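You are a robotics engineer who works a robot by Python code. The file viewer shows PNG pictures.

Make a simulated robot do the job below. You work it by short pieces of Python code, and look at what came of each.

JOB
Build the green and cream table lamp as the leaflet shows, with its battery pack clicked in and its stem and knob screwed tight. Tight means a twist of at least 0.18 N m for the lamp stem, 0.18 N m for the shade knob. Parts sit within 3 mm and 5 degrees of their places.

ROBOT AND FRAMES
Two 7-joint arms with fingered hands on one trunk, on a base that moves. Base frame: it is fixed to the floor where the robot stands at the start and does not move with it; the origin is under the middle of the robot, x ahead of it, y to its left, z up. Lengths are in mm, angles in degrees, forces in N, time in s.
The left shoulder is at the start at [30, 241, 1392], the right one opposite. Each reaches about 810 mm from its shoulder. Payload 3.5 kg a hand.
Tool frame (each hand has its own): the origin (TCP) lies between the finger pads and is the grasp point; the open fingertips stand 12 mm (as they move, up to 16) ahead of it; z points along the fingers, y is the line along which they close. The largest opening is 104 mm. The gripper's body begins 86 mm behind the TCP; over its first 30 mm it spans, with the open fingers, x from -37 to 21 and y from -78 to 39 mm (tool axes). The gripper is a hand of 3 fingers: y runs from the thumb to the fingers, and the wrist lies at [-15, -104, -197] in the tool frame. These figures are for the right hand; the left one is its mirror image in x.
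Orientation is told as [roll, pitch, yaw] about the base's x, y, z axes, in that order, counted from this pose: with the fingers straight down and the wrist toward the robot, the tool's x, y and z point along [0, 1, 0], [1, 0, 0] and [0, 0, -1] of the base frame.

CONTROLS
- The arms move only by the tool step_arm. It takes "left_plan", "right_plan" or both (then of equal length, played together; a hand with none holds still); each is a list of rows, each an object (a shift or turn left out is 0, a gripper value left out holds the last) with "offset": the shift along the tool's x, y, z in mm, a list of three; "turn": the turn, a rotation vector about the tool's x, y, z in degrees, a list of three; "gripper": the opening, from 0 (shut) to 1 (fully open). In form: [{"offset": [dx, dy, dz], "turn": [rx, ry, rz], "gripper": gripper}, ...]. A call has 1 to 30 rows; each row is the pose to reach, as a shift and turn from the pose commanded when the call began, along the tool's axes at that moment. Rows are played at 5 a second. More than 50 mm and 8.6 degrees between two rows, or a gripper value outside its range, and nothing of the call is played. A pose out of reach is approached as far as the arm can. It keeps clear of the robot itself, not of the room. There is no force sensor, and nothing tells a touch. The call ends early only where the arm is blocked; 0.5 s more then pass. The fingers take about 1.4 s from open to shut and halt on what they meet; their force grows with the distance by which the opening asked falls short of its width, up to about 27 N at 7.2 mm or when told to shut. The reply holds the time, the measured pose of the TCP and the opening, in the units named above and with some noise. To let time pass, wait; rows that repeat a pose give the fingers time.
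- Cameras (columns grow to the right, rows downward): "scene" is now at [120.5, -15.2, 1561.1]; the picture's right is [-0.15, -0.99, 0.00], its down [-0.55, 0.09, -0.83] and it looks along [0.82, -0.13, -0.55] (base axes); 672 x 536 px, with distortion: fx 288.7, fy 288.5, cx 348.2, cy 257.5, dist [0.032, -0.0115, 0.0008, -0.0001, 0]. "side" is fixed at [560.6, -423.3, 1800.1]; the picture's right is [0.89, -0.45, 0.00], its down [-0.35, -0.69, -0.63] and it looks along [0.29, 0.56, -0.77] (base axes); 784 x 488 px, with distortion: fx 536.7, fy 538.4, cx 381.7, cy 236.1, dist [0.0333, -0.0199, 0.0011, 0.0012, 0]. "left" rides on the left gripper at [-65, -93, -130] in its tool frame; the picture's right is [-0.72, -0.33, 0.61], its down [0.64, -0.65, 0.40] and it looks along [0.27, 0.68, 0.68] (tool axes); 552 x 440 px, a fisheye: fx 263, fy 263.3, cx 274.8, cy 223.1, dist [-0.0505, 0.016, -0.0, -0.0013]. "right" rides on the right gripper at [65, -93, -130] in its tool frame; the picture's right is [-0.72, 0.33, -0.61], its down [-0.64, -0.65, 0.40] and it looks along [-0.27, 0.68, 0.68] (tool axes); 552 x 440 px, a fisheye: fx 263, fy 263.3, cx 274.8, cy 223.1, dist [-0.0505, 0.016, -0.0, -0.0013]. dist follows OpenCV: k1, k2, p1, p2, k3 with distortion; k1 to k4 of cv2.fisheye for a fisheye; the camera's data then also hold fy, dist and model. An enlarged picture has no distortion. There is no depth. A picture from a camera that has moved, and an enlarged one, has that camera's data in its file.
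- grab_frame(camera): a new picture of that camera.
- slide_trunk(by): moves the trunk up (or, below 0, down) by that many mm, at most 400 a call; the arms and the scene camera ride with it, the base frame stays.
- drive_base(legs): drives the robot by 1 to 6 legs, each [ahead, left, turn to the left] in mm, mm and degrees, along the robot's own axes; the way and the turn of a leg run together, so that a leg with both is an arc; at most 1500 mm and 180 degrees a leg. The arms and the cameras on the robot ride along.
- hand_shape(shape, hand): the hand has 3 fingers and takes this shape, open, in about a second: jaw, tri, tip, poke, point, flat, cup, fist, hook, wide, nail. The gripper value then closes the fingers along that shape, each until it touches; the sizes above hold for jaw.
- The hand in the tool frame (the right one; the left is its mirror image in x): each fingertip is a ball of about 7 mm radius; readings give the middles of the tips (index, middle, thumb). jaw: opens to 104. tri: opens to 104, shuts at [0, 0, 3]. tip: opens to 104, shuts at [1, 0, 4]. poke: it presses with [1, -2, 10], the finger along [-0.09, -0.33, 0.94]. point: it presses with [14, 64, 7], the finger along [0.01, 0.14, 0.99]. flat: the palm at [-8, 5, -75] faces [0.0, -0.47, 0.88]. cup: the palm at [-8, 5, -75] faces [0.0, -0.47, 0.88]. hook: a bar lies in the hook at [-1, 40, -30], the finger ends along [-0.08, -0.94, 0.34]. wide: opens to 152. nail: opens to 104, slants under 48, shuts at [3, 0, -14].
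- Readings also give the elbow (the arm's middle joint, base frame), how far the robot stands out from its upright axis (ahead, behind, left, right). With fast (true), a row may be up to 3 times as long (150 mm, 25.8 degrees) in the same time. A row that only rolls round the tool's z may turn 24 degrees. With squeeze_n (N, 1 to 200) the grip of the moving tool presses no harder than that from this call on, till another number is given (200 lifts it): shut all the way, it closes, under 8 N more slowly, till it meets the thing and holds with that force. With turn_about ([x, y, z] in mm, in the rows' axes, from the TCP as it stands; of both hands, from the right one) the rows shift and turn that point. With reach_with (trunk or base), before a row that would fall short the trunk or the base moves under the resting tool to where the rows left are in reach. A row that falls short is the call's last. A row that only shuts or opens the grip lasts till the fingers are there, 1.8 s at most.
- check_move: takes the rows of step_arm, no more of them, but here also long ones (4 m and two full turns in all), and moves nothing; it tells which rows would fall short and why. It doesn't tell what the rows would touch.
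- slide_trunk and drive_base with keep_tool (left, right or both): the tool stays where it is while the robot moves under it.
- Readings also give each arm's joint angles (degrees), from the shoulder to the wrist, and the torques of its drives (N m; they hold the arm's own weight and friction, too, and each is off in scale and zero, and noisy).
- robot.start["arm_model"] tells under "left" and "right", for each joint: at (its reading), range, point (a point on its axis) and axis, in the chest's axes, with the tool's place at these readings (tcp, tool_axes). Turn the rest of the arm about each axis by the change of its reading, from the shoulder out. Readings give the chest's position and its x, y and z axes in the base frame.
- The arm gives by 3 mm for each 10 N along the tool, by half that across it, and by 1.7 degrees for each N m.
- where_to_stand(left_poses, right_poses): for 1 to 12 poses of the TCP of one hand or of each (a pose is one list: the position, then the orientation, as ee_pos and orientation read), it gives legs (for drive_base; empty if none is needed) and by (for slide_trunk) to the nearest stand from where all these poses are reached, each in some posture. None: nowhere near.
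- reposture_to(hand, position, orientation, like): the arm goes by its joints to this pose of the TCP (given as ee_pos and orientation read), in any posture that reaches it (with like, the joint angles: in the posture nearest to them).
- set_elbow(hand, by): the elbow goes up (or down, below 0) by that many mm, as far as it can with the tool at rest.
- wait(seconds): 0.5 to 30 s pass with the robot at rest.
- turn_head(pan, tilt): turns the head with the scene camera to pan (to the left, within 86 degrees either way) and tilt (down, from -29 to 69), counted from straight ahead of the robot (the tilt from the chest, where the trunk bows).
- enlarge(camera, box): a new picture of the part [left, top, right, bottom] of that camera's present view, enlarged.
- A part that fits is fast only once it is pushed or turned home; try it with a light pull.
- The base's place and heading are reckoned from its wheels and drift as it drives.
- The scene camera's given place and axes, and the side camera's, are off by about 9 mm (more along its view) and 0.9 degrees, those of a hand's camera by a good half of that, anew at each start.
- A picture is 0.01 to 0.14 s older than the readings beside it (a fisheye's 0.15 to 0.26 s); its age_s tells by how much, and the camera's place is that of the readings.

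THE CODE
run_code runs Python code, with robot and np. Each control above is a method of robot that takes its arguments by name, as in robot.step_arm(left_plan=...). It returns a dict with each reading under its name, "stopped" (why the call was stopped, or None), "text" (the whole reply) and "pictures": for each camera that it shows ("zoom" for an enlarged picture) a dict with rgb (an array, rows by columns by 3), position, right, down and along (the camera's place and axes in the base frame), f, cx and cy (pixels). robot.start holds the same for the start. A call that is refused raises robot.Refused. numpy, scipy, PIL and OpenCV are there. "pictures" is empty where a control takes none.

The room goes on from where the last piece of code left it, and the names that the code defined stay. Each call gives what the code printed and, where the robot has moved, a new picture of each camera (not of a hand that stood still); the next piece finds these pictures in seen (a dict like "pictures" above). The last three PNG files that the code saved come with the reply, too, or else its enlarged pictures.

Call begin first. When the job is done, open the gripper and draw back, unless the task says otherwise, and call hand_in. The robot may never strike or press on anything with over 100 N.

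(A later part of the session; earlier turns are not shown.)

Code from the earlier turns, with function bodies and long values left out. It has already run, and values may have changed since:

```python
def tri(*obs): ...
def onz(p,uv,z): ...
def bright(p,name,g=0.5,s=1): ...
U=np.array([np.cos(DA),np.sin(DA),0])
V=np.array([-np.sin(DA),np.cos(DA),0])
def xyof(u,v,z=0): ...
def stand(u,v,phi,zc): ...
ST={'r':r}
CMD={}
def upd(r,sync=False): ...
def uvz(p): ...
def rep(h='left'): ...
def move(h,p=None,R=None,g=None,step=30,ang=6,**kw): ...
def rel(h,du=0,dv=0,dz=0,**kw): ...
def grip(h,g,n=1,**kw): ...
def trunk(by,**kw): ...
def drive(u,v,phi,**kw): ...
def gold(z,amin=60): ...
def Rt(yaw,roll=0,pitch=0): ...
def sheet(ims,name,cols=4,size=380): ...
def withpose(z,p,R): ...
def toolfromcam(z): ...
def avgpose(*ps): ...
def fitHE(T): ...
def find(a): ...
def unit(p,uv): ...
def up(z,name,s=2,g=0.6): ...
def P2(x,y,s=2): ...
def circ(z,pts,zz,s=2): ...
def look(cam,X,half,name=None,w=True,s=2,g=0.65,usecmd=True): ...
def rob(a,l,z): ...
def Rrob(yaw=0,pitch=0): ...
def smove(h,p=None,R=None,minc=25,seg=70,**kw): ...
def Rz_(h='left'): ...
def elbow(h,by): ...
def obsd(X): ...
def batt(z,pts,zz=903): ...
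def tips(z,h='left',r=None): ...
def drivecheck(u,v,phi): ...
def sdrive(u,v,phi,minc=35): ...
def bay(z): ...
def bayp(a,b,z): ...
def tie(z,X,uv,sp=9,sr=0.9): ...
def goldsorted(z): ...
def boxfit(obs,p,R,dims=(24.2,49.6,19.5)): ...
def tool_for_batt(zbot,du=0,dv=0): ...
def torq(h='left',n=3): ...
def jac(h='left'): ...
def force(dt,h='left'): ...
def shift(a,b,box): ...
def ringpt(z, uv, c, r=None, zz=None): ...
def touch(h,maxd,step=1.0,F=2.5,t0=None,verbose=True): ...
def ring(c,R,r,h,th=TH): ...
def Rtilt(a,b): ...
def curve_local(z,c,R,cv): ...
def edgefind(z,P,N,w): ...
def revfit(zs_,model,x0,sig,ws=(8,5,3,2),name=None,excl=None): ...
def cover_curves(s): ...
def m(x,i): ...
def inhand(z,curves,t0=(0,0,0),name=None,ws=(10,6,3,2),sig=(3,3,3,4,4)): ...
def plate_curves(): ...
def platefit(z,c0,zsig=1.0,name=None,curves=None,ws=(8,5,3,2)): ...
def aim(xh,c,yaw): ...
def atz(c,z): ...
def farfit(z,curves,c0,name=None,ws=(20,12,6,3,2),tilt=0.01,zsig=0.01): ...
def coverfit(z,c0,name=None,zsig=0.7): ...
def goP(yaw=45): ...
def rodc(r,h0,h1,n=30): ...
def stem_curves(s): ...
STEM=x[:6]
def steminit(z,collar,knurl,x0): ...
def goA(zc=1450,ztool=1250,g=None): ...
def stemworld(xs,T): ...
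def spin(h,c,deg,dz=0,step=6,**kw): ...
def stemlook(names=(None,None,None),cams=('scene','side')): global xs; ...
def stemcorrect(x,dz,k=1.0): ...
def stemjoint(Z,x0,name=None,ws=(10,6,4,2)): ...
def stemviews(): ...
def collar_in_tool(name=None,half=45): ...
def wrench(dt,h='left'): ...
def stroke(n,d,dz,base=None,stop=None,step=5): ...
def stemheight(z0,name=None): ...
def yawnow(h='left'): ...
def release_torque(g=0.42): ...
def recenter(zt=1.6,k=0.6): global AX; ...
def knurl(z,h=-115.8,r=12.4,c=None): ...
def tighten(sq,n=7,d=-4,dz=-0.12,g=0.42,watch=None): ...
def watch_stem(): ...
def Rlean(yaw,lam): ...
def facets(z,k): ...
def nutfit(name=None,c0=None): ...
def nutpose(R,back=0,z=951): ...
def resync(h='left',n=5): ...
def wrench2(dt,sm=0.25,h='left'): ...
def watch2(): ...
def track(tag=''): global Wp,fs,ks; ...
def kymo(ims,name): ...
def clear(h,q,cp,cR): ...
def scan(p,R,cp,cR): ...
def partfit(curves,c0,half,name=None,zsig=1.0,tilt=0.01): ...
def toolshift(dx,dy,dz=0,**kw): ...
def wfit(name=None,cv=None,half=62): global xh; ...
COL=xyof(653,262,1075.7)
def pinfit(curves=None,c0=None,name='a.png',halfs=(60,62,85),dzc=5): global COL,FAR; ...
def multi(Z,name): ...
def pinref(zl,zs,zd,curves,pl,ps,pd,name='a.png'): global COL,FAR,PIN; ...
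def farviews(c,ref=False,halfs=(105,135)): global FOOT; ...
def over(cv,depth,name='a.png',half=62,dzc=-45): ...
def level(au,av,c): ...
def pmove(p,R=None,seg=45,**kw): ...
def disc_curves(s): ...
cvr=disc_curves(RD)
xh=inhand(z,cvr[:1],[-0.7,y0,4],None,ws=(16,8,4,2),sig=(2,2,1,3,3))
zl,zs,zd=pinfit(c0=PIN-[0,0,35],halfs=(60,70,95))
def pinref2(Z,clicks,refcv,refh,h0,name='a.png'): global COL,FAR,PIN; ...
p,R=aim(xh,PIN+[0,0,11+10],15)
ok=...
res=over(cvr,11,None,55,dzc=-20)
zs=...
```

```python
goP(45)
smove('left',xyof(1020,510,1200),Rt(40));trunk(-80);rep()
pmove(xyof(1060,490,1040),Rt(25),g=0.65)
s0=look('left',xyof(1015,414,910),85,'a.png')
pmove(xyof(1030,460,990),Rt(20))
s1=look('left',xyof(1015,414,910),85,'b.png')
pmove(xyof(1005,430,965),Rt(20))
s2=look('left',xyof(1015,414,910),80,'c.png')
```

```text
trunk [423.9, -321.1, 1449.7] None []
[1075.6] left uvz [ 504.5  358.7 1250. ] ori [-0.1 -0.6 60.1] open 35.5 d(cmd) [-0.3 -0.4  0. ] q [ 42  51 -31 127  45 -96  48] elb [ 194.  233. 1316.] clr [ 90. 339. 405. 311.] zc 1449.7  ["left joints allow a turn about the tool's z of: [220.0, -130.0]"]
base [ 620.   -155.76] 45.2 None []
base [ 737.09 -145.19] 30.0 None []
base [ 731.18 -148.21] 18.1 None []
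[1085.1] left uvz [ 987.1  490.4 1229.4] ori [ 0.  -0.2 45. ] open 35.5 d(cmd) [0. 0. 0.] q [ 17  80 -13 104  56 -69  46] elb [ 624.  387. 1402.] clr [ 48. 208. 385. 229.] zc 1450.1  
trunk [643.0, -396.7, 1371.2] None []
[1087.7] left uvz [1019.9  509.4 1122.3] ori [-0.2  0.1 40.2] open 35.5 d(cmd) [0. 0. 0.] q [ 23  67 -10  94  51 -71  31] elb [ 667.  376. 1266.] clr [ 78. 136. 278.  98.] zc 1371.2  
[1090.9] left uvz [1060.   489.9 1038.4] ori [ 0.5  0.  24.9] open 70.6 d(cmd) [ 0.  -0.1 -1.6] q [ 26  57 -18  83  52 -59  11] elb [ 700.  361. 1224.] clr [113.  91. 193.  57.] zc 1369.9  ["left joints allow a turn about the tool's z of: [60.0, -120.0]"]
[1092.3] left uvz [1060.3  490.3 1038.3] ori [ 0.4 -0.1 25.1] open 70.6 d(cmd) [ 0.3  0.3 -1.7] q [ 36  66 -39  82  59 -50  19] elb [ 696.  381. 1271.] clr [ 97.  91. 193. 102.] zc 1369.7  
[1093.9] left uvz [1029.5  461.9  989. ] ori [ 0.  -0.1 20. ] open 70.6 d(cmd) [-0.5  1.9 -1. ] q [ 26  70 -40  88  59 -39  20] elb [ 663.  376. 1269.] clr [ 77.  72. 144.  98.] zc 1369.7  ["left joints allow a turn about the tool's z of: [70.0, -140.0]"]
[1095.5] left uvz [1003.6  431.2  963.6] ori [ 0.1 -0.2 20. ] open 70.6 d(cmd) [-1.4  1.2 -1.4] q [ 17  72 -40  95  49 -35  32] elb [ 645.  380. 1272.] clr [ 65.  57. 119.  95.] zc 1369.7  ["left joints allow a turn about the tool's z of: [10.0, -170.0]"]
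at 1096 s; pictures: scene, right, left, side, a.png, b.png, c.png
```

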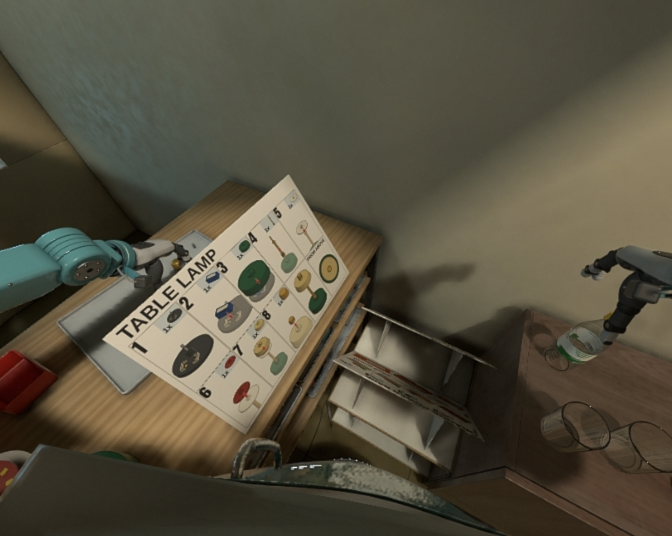

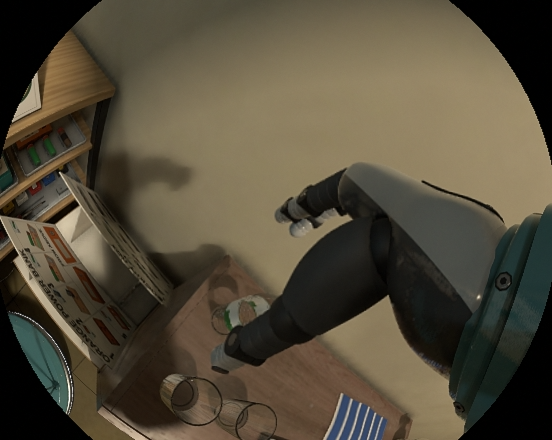

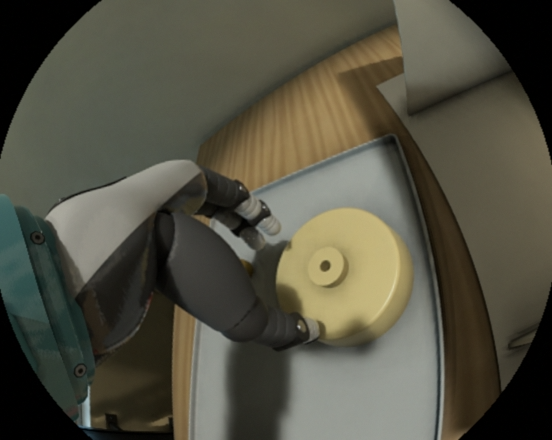

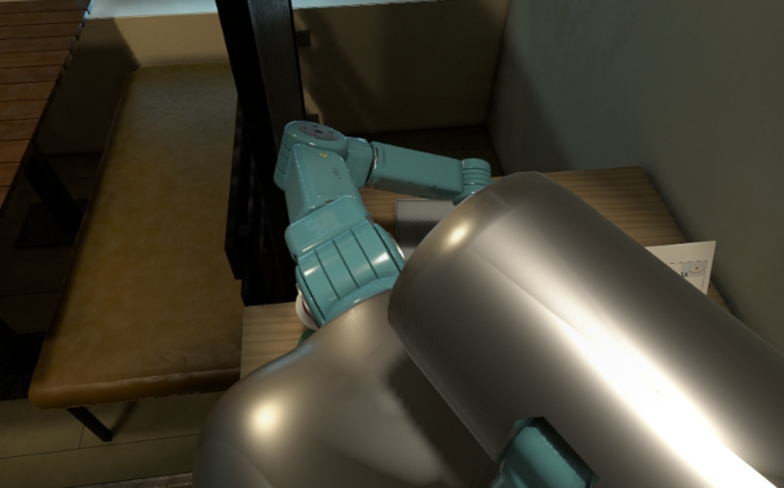

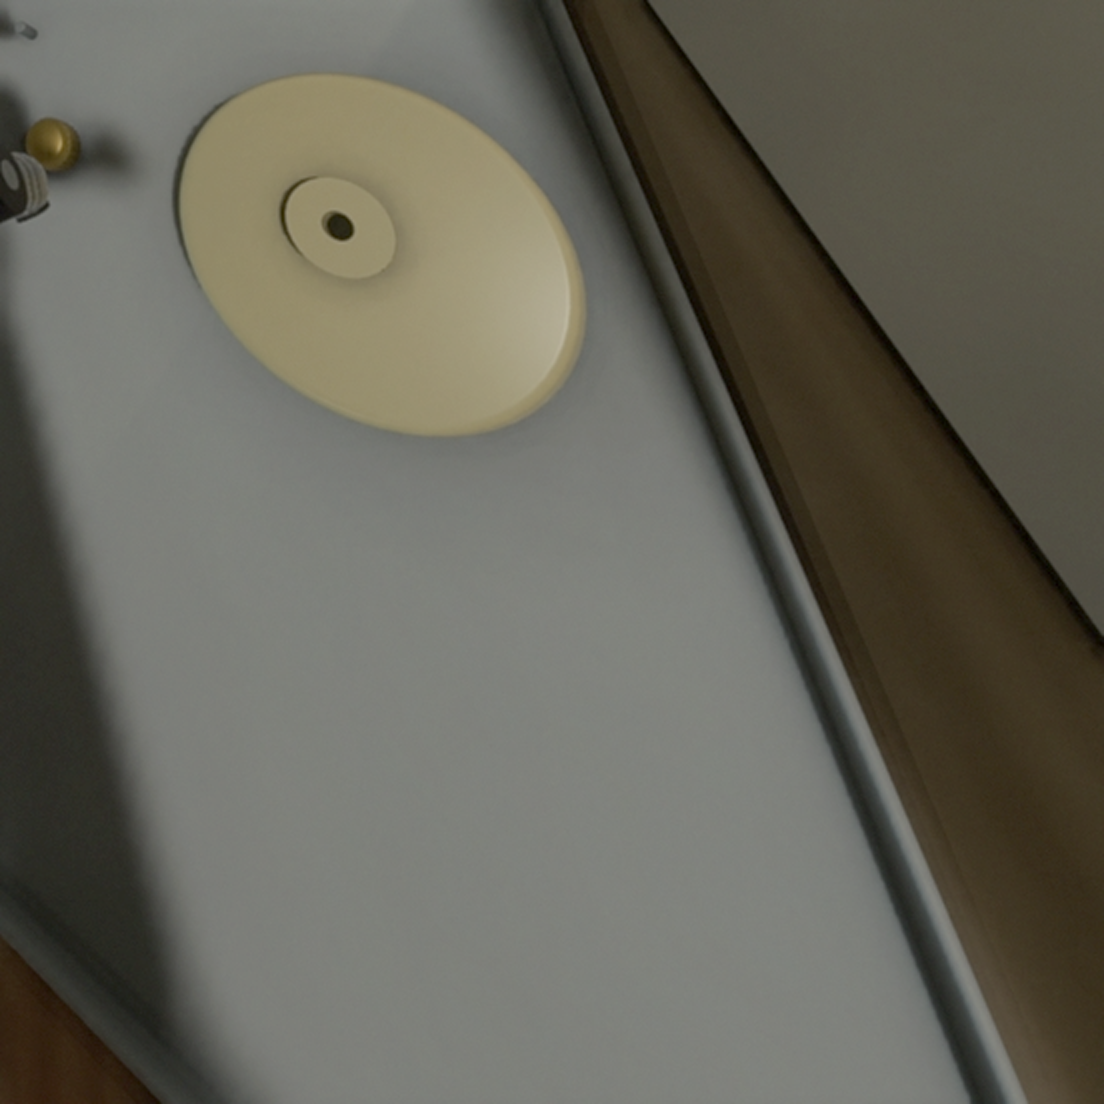

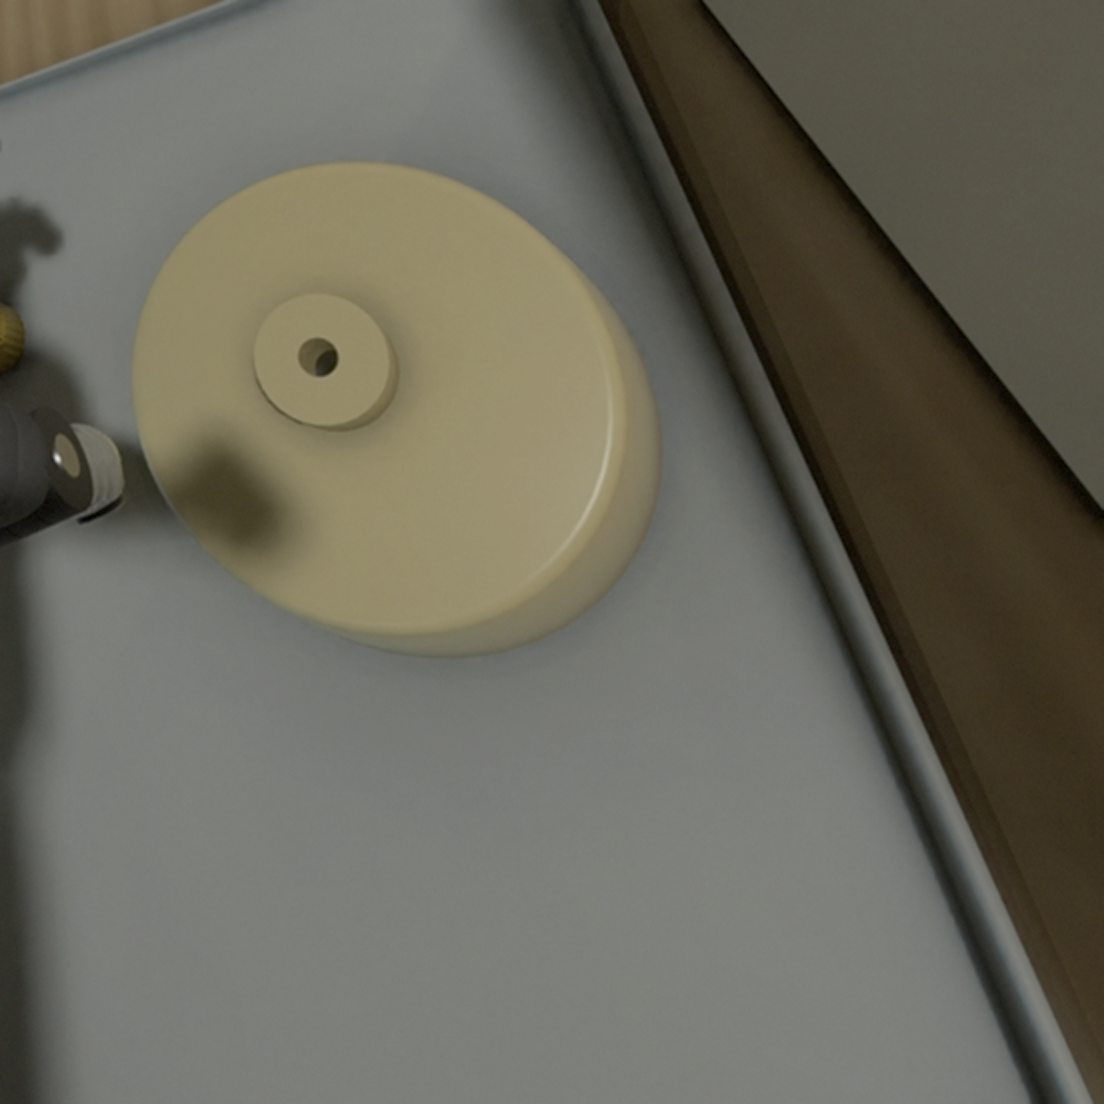

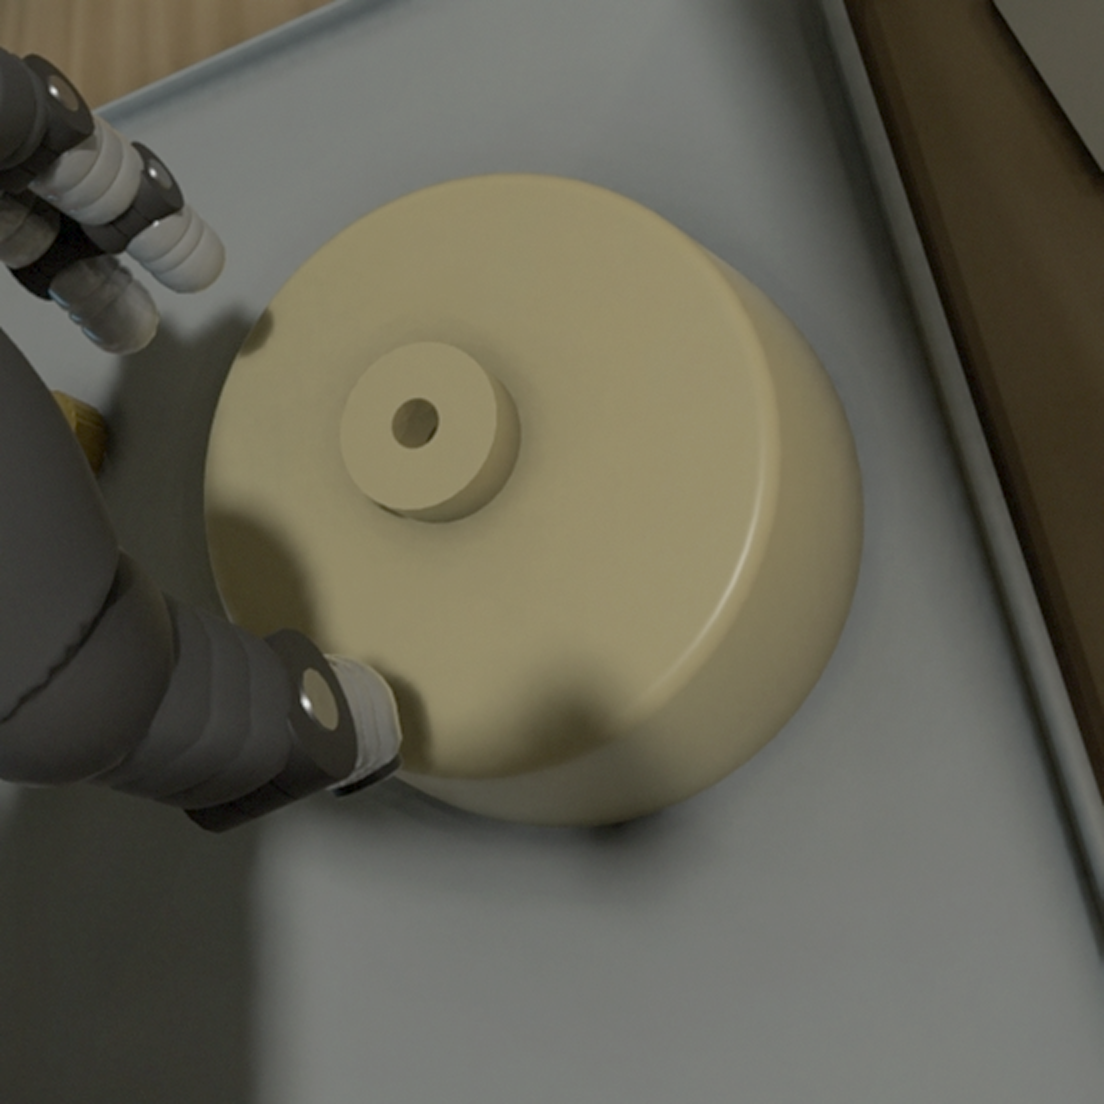

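```python
X,rr=tri((s0,P2(337,225)),(s1,P2(318,357)),(s2,P2(415,423)));print(uvz(X),rr)
def shade_curves(s):
    Rb,hb,Rt_,ht,rh=s
    return [[(Rb,hb),(Rt_+0.3,ht-2),(Rt_-0.5,ht-0.6),(Rt_-2,ht)],[(rh,0)],[(4.5,0)],[(rh,0),(rh,ht)]]
x,sd=revfit([s0,s1,s2],lambda x,i:(x[:3]+(x[8+2*i]*U+x[9+2*i]*V),np.eye(3),shade_curves(x[3:8])),list(X)+[62,883.5-X[2],54,-9,15]+[0]*6,[2,2,1.5,4,1.5,4,2,1]+[0.5]*6,(20,12,6,3,2),'a.png')
print(uvz(x[:3]),x[3:].round(2),sd.round(2))
HC=x[:3].copy();SH=x[3:8].copy();cvs=shade_curves(SH)
```

```text
[1015.75  412.06  927.62] [0.32 0.2  0.14]
[1016.07  412.41  926.43] [ 60.61 -45.47  54.47 -10.18  15.05  -0.08  -0.37  -0.15   0.02   0.25   0.37] [0.32 0.29 0.43 0.14 0.3  0.13 0.09 0.04 0.3  0.3  0.29 0.29 0.3  0.3 ]
at 1096 s; pictures: a.png
```

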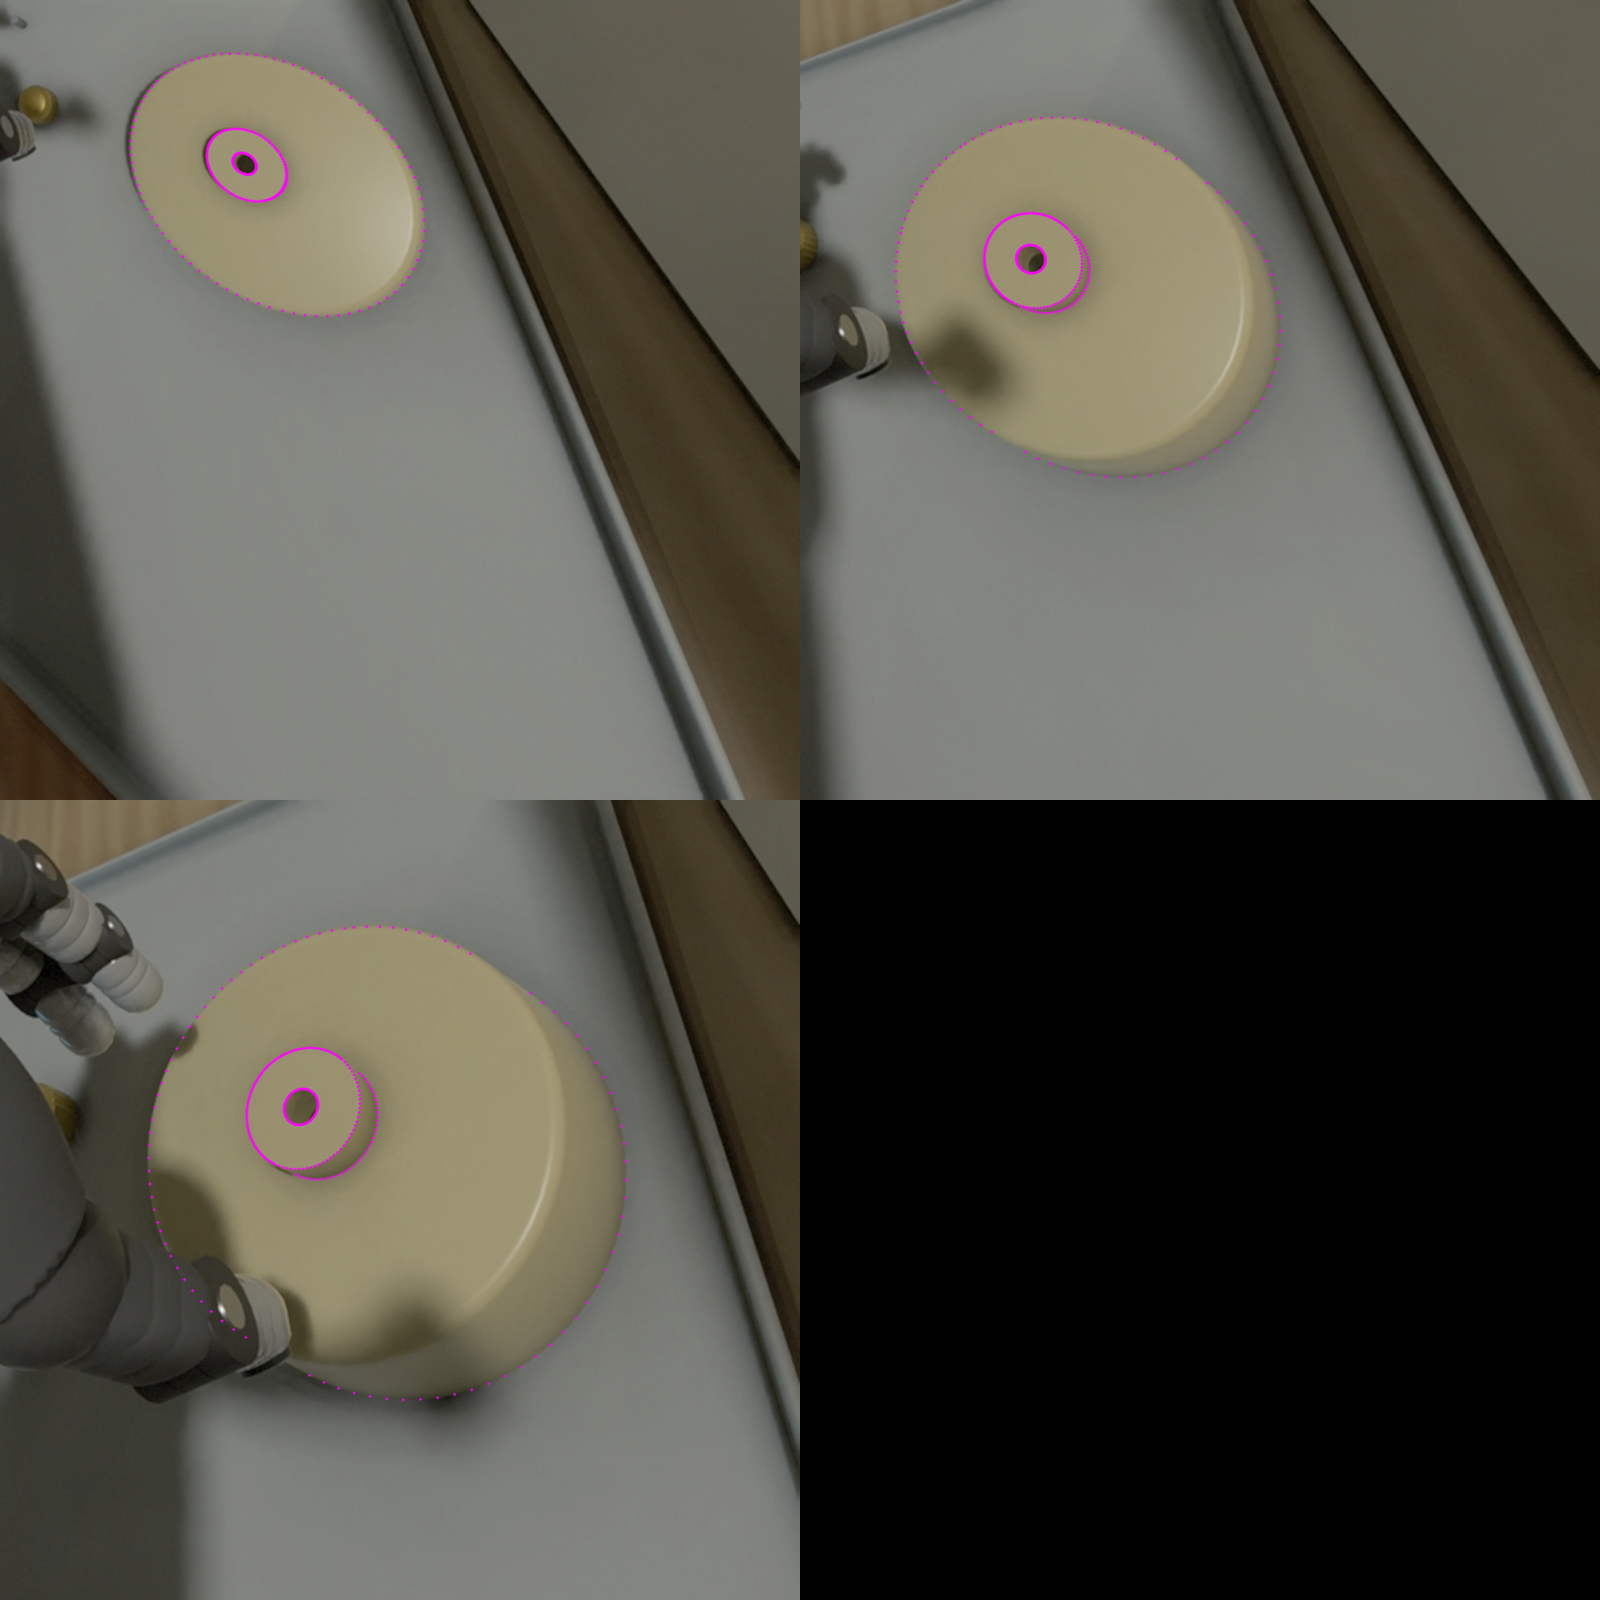

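```python
HC[2]=927.3
pmove(atz(HC,955),Rt(20),g=0.5,step=12);resync(n=4)
move('left',atz(HC,941),Rt(20),step=7)
c,t=partfit(cvs,HC,75);rep()
toolshift(0.8*t[0],0.8*(t[1]-0.3),-6,g=0.42)
print(touch('left',10,step=0.7,F=1.8))
rel('left',dz=1.2)
c,t=partfit(cvs,c,75)
grip('left',0.0,3,squeeze_n=10);upd(robot.wait(seconds=0.5));rep();print(ST['r']['left_fingertips'])
t0=torq(n=2)
move('left',CMD['left'][0]+[0,0,10],step=3);print('load',force(torq(n=2)-t0))
ft=np.array(ST['r']['left_fingertips']);y0=(ft[:2,1].mean()+ft[2,1])/2+0.7
z=look('left',CMD['left'][0]-[0,0,8],75);xh=inhand(z,cvs[:1],[-0.7,y0,3],None,ws=(14,8,4,2),sig=(2,2,1,3,3));wfit(cv=cvs,half=75)
upd(robot.wait(seconds=10));wfit('a.png',cvs,75);rep()
```

```text
[1096.9] left uvz [1015.   413.6  954.7] ori [ 0.  -0.1 20.1] open 55.4 d(cmd) [-1.1  1.2 -0.3] q [ 17  69 -40  96  44 -38  35] elb [ 652.  370. 1256.] clr [ 73.  47. 108.  82.] zc 1369.7  ["left joints allow a turn about the tool's z of: [10.0, -170.0]"]
resync [-1.11  1.28  0.1 ] [-0.  -0.1 -0. ]
part [1015.95  412.28  927.39] tilt [ 0. -0.] in tool [ 1.23 -0.09 12.49] unbiased [ 2.23  0.01 12.49]
[1100.5] left uvz [1015.9  410.7  939.9] ori [ 0.  -0.1 20. ] open 51.1 d(cmd) [-0.2 -1.7 -1.1] q [ 17  67 -40  94  43 -36  35] elb [ 657.  368. 1241.] clr [79. 53. 94. 71.] zc 1369.7  
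   934.3 [1015.2  413.6  932.5] [-0.6 -0.1  0.7]
   933.6 [1015.7  413.7  930.7] [-0.1  0.1  0.1]
   932.9 [1015.7  413.8  930.8] [-1.  -0.4  1.2]
   932.2 [1013.5  414.   931.7] [-0.7 -0.2  1.2]
   931.5 [1015.2  413.5  930.8] [-1.2 -0.4  2.9]
True
part [1016.32  412.93  927.83] tilt [ 0. -0.] in tool [-1.89  0.63  4.09] unbiased [-0.89  0.73  4.09]
[1109.6] left uvz [1014.2  415.9  932. ] ori [ 0.  -0.1 20. ] open 21.6 d(cmd) [-1.   1.9 -0.7] q [ 17  66 -40  92  43 -35  34] elb [ 656.  368. 1240.] clr [81. 59. 86. 67.] zc 1369.7  
[[-9.1, 19.5, 4.5], [8.4, 17.6, 3.2], [-0.2, -19.0, 3.3]]
load [ 1.4  0.3 -3.1]
in hand [-2.34  1.93  3.44  0.65  0.1 ] [0.22 0.18 0.13 0.32 0.34]
in hand [-2.45  1.69  4.3  -0.43  0.27] [0.04 0.07 0.1  0.08 0.09]
in hand [-3.3   1.38  4.55 -0.45 -0.65] [0.04 0.07 0.1  0.08 0.1 ]
[1124.3] left uvz [1015.5  413.8  942.1] ori [ 0.  -0.1 20. ] open 21.3 d(cmd) [ 0.2 -0.2 -0.6] q [ 17  67 -40  94  44 -36  34] elb [ 651.  371. 1247.] clr [78. 55. 95. 74.] zc 1369.7
at 1124 s; pictures: scene, left, side, a.png
```

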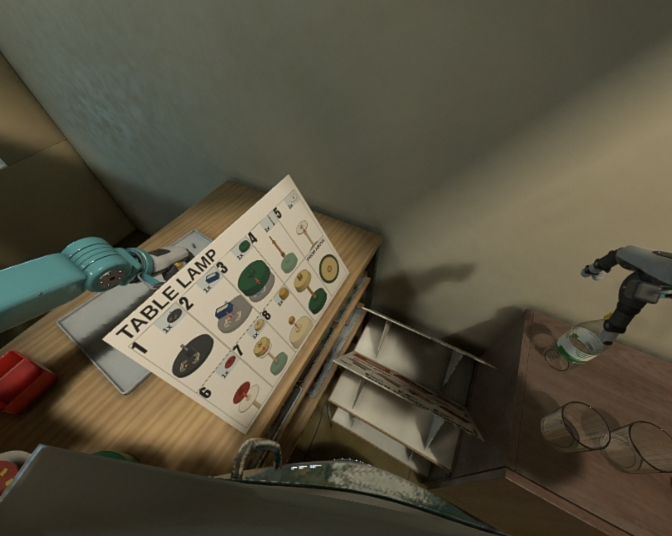

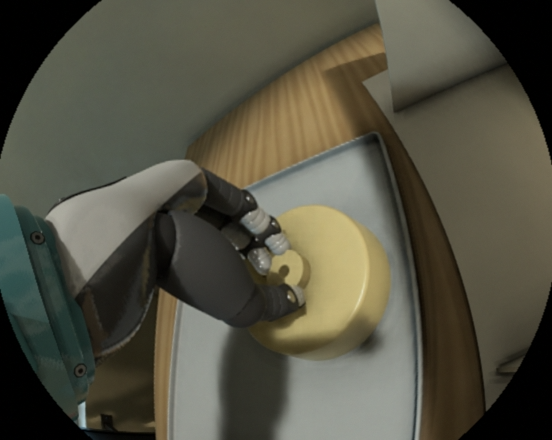

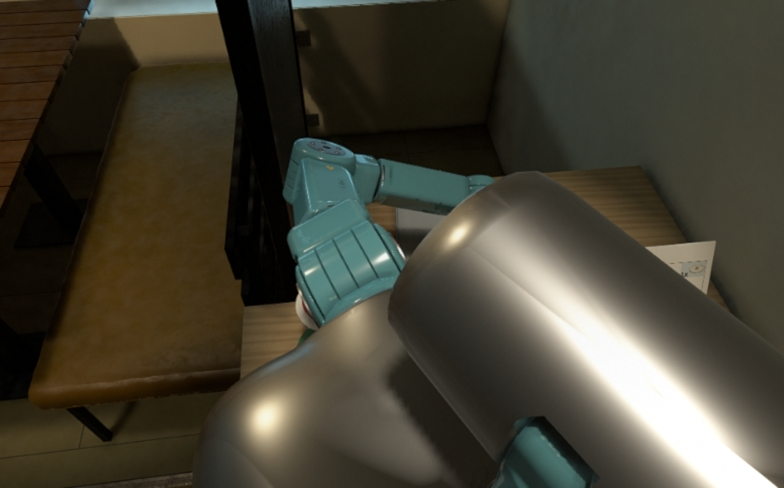

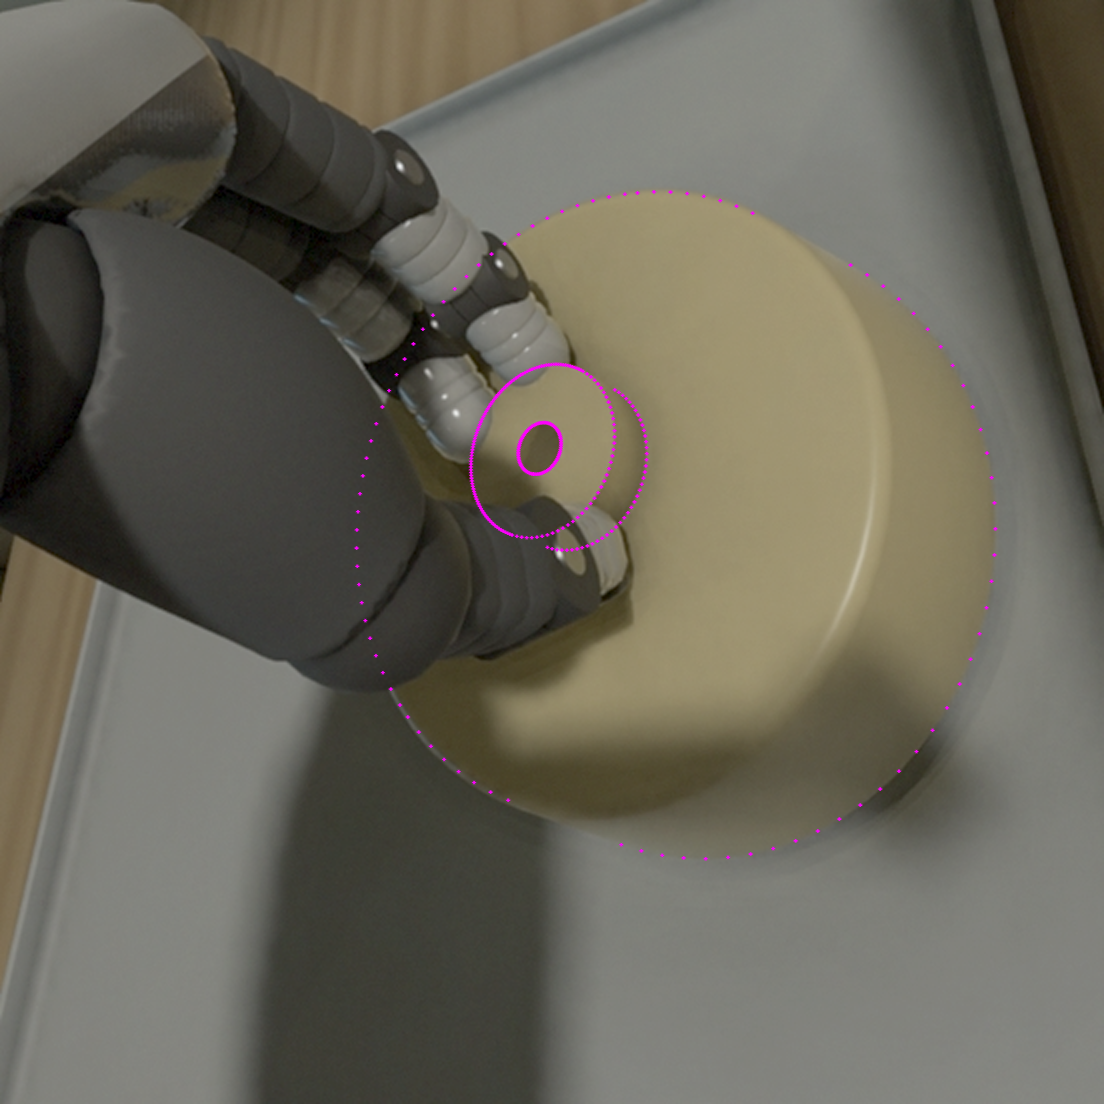

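```python
upd(robot.wait(seconds=5));wfit(None,cvs,75)
rel('left',dz=-7,step=4);print(touch('left',6,step=0.7,F=2.0))
rel('left',dz=0.8);grip('left',0.42,1);rel('left',dz=3)
c,t=partfit(cvs,HC,75)
for k in range(3):
    if abs(t[0])<0.35 and abs(t[1]-0.5)<0.6: break
    toolshift(0.7*t[0],0.7*(t[1]-0.5));c,t=partfit(cvs,c,75)
print(touch('left',6,step=0.6,F=2.0));c,t=partfit(cvs,c,75,'a.png');rep()
```

```text
in hand [-2.77  1.78  4.3   0.25  0.44] [0.04 0.07 0.09 0.08 0.09]
   935.0 [1014.   414.6  932.5] [-0.8  0.   1.2]
   934.3 [1014.1  413.6  932.1] [-0.4 -0.1  0.9]
   933.6 [1014.1  413.7  931.9] [-0.9  0.   1.5]
   932.9 [1014.4  413.7  930.8] [0.6 0.3 1.4]
   932.2 [1014.4  413.7  930.8] [-0.4 -0.3  2.5]
True
part [1017.19  411.6   927.26] tilt [ 0. -0.] in tool [-2.89  1.24  7.5 ] unbiased [-1.89  1.34  7.5 ]
part [1016.5   410.59  927.27] tilt [ 0. -0.] in tool [-1.94  0.08  7.38] unbiased [-0.94  0.18  7.38]
part [1016.89  411.21  927.78] tilt [ 0. -0.] in tool [-1.09 -0.17  7.11] unbiased [-0.09 -0.07  7.11]
   935.4 [1016.1  412.1  932.8] [0.  0.2 0.1]
   934.8 [1016.2  412.1  932.9] [-0.  -0.   0.2]
   934.2 [1017.1  412.6  931.7] [-0.3  0.1  0.4]
   933.6 [1017.2  412.6  931.8] [ 0.2  0.1 -0.3]
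   933.0 [1017.2  412.7  931.8] [-0.1  0.1  0.3]
   932.4 [1015.4  412.   932.1] [0.8 0.7 1.2]
   931.8 [1015.7  411.5  932. ] [ 1.5 -0.3  2.2]
True
part [1016.16  411.09  927.28] tilt [ 0. -0.] in tool [-0.7   0.38  4.09] unbiased [0.3  0.48 4.09]
[1148.6] left uvz [1015.6  411.6  932. ] ori [-0.1  0.1 20. ] open 44.5 d(cmd) [-0.6 -0.7  0.2] q [ 17  66 -40  92  43 -36  34] elb [ 656.  368. 1240.] clr [82. 58. 85. 66.] zc 1369.7
at 1149 s; pictures: scene, left, side, a.png
```

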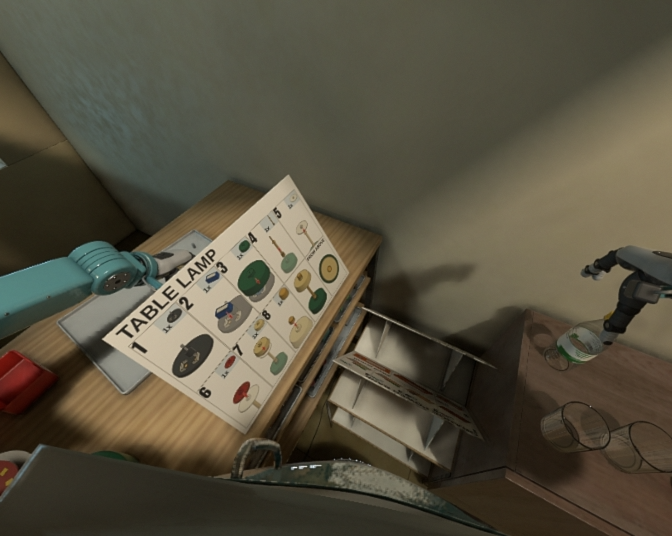

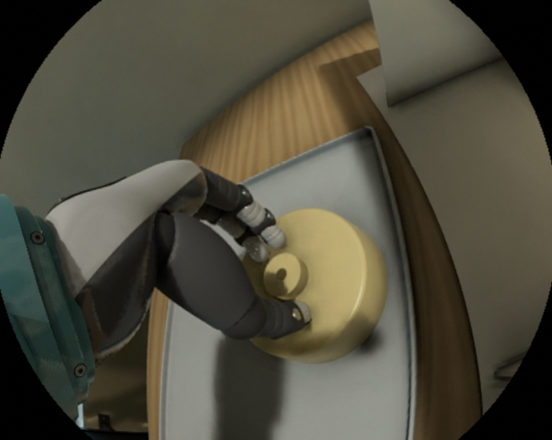

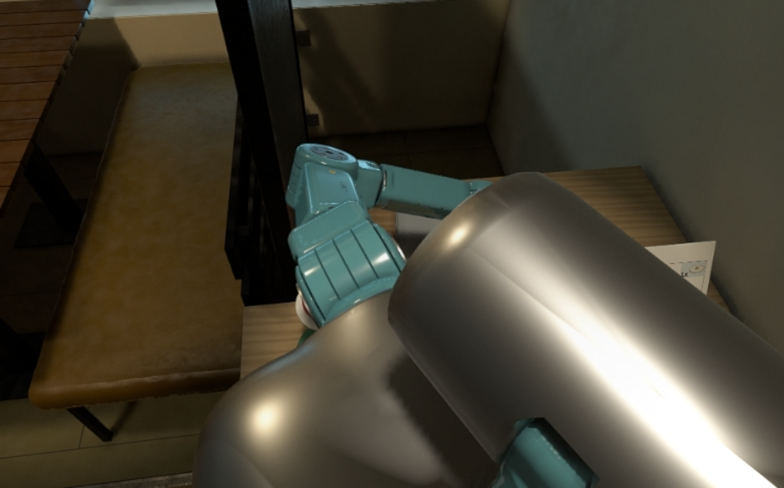

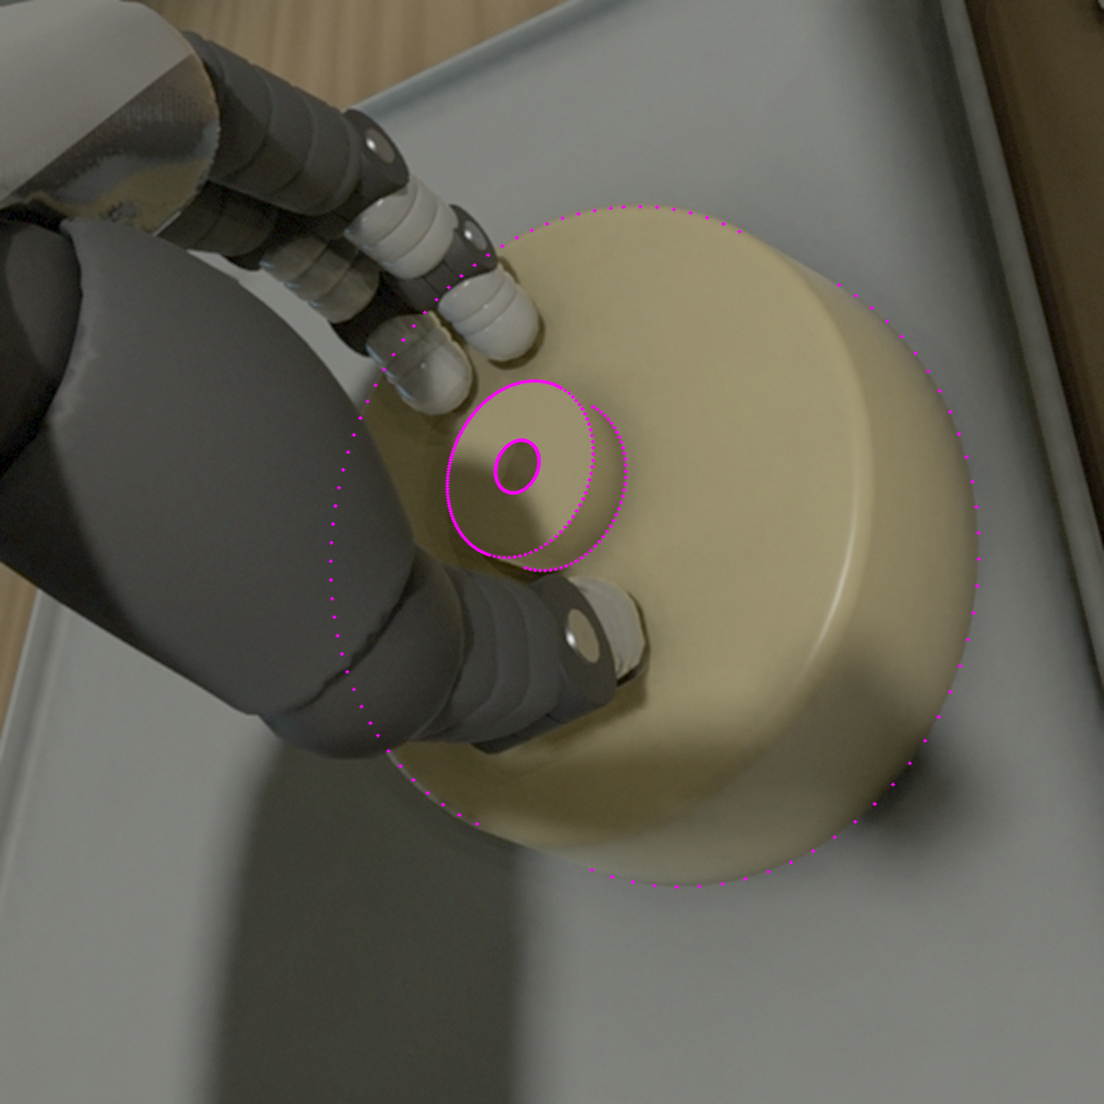

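```python
grip('left',0.0,3,squeeze_n=9);upd(robot.wait(seconds=0.5));print(ST['r']['left_fingertips'])
move('left',CMD['left'][0]+[0,0,11],step=3)
ft=np.array(ST['r']['left_fingertips']);y0=(ft[:2,1].mean()+ft[2,1])/2+1.2
z=look('left',CMD['left'][0]-[0,0,8],75);xh=inhand(z,cvs[:1],[-0.7,y0,4],None,ws=(14,8,4,2),sig=(2,2,1,3,3));wfit(cv=cvs,half=75)
for i in range(3):
    upd(robot.wait(seconds=8));wfit('a.png' if i==2 else None,cvs,75)
rep()
```

```text
[[-9.0, 15.9, 3.6], [8.4, 15.3, 2.9], [-0.1, -21.5, 2.8]]
in hand [-2.09 -0.25  3.91  1.25  0.78] [0.2  0.2  0.12 0.35 0.3 ]
in hand [-2.22 -0.47  4.83  0.18  0.97] [0.05 0.07 0.1  0.09 0.1 ]
in hand [-2.22 -0.21  4.75  1.4  -1.93] [0.04 0.07 0.1  0.08 0.1 ]
in hand [-2.26 -0.56  4.73  0.98 -0.55] [0.04 0.07 0.1  0.08 0.1 ]
in hand [-2.26 -0.55  4.74  1.   -0.56] [0.04 0.07 0.1  0.08 0.1 ]
[1178.8] left uvz [1015.9  412.8  941.9] ori [-0.1  0.3 20.1] open 20.1 d(cmd) [-0.4  0.5 -0.9] q [ 18  67 -40  94  44 -37  34] elb [ 655.  368. 1241.] clr [79. 52. 96. 73.] zc 1369.7
at 1179 s; pictures: scene, left, side, a.png
```

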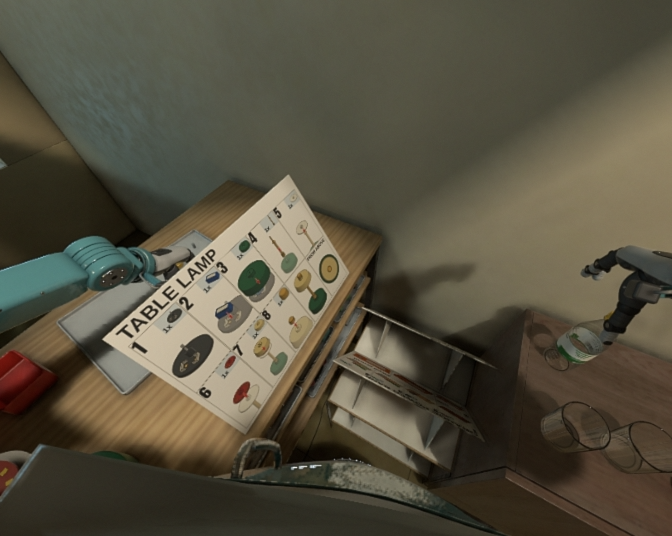

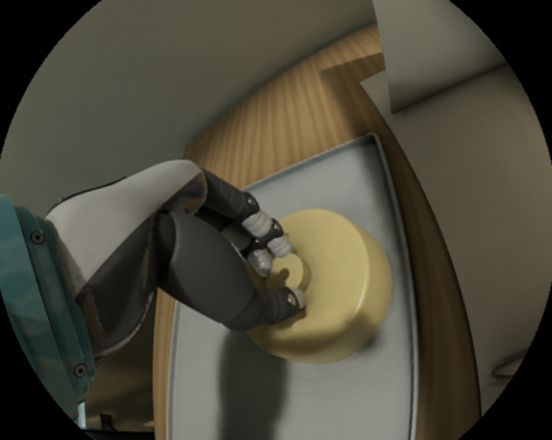

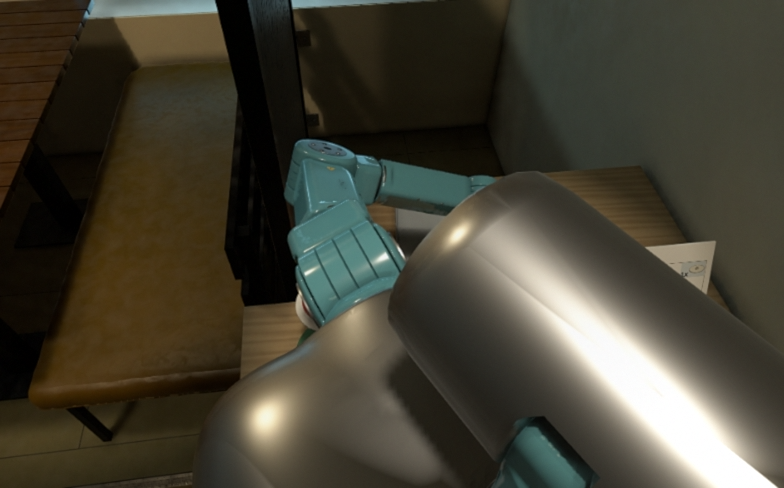

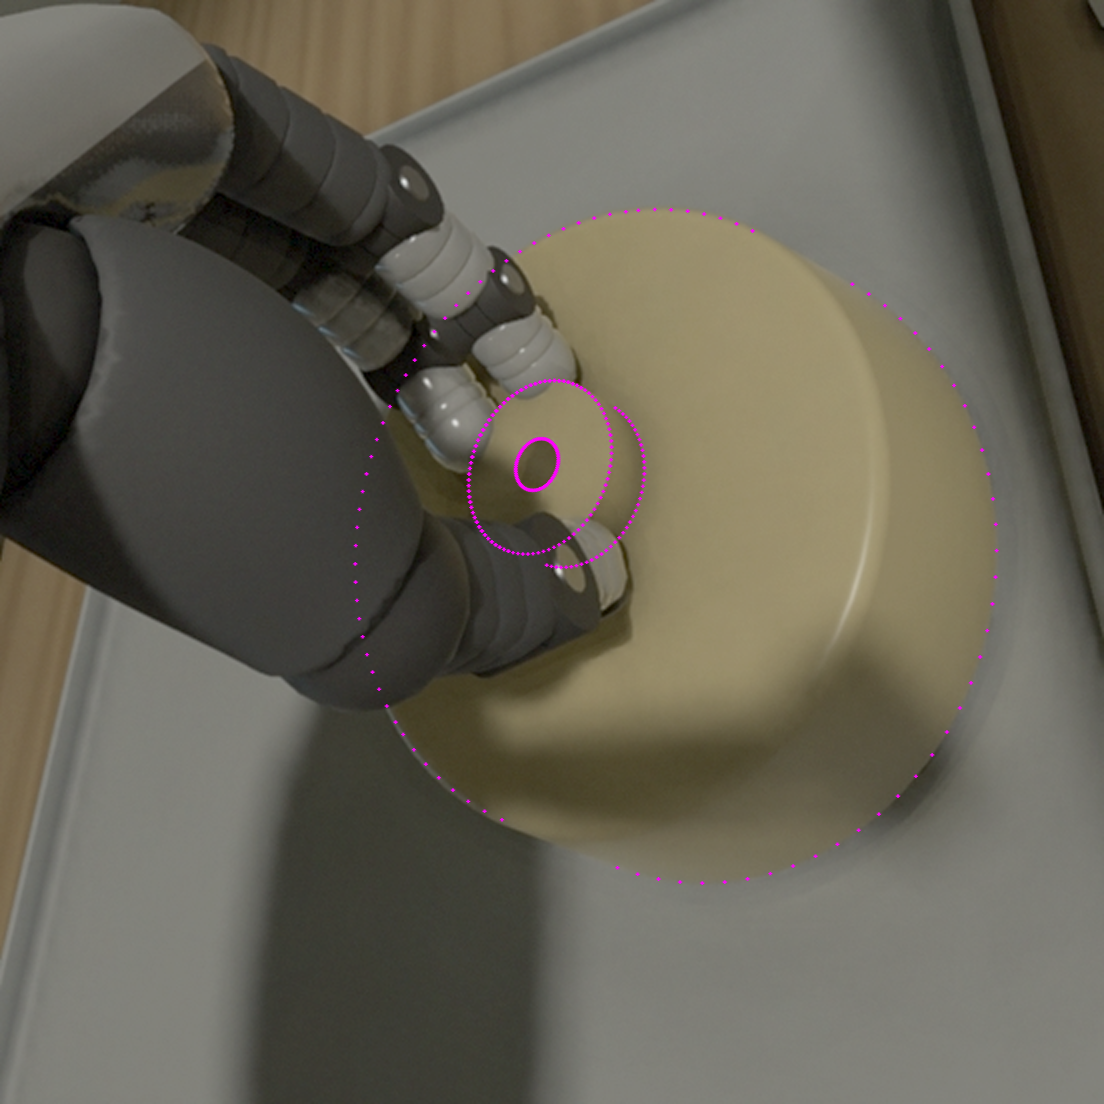

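```python
pmove(xyof(1016,420,968),step=8)
pmove(xyof(1015,490,1000),Rt(25),step=12)
pmove(xyof(1022,505,1100),Rt(36),step=15)
z=wfit(None,cvs,75)
goA(1460,1270)
smove('left',xyof(640,365,1230),Rt(15),step=18)
smove('left',xyof(662,352,1188),Rt(15),step=12);resync(n=4);rep()
z=wfit(None,cvs,75)
zl,zs,zd=pinfit(c0=PIN-[0,0,30],halfs=(55,70,95))
bright(zl,'a.png',0.65,1);bright(zs,'b.png',0.65,1);bright(zd,'c.png',0.65,1)
```

```text
[1179.9] left uvz [1017.7  418.4  966.8] ori [-0.1  0.3 20.1] open 20.1 d(cmd) [ 1.7 -1.6 -1.2] q [ 19  70 -39  96  48 -39  33] elb [ 653.  376. 1261.] clr [ 73.  46. 121.  89.] zc 1369.7  ["left joints allow a turn about the tool's z of: [10.0, -170.0]"]
[1182.4] left uvz [1014.4  489.6  998.5] ori [ 0.   0.  24.9] open 20.1 d(cmd) [-0.6 -0.4 -1.5] q [ 26  72 -40  86  61 -39  22] elb [ 656.  382. 1280.] clr [ 70.  93. 153. 110.] zc 1369.6  ["left joints allow a turn about the tool's z of: [70.0, -140.0]"]
[1185.6] left uvz [1023.3  505.8 1097.8] ori [ 0.2  0.1 35.9] open 18.7 d(cmd) [ 1.3  0.8 -2.2] q [ 34  76 -35  93  58 -57  34] elb [ 656.  388. 1309.] clr [ 64. 119. 253. 136.] zc 1369.6  ["left joints allow a turn about the tool's z of: [80.0, -130.0]"]
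in hand [-2.63 -0.46  5.    1.78  1.15] [0.04 0.06 0.09 0.08 0.09]
trunk [635.6, -397.8, 1461.6] None []
base [ 741.98 -138.39] 30.2 None []
[1192.1] left uvz [1032.2  498.6 1267.3] ori [ 0.3  0.  41.7] open 19.2 d(cmd) [0. 0. 0.] q [ 56  46 -31  83  43 -83  26] elb [ 698.  360. 1354.] clr [118. 197. 418. 179.] zc 1460.9  
[1195.7] left uvz [ 999.6  312.8 1271.6] ori [-0.2  0.  30.5] open 19.5 d(cmd) [-0.5  0.1  1.6] q [ 45  48 -31 123  45 -98  44] elb [ 672.  349. 1326.] clr [106. 159. 388. 146.] zc 1460.9  ["left joints allow a turn about the tool's z of: [210.0, -140.0]"]
base [ 612.57 -158.72] 44.9 None []
base [ 509.8  -146.32] 59.4 None []
[1199.3] left uvz [ 514.9  374.6 1270.6] ori [-0.2  0.  59.8] open 19.6 d(cmd) [0. 0. 0.] q [ 45  48 -31 123  45 -98  44] elb [ 214.  245. 1329.] clr [ 72. 345. 427. 325.] zc 1461.0  
resync [ 1.23 -0.63  1.9 ] [-0.12  0.06  0.03]
[1205.8] left uvz [ 663.3  351.3 1189.5] ori [-0.2  0.1 15. ] open 19.6 d(cmd) [ 0.  -0.  -0.4] q [ 49  30 -43  96  55 -75   0] elb [ 313.  247. 1296.] clr [ 89. 182. 346. 216.] zc 1461.5  
in hand [-2.89 -0.81  4.52  1.18 -0.4 ] [0.04 0.07 0.09 0.09 0.09]
at 1207 s; pictures: scene, right, left, side, a.png, b.png, c.png
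```

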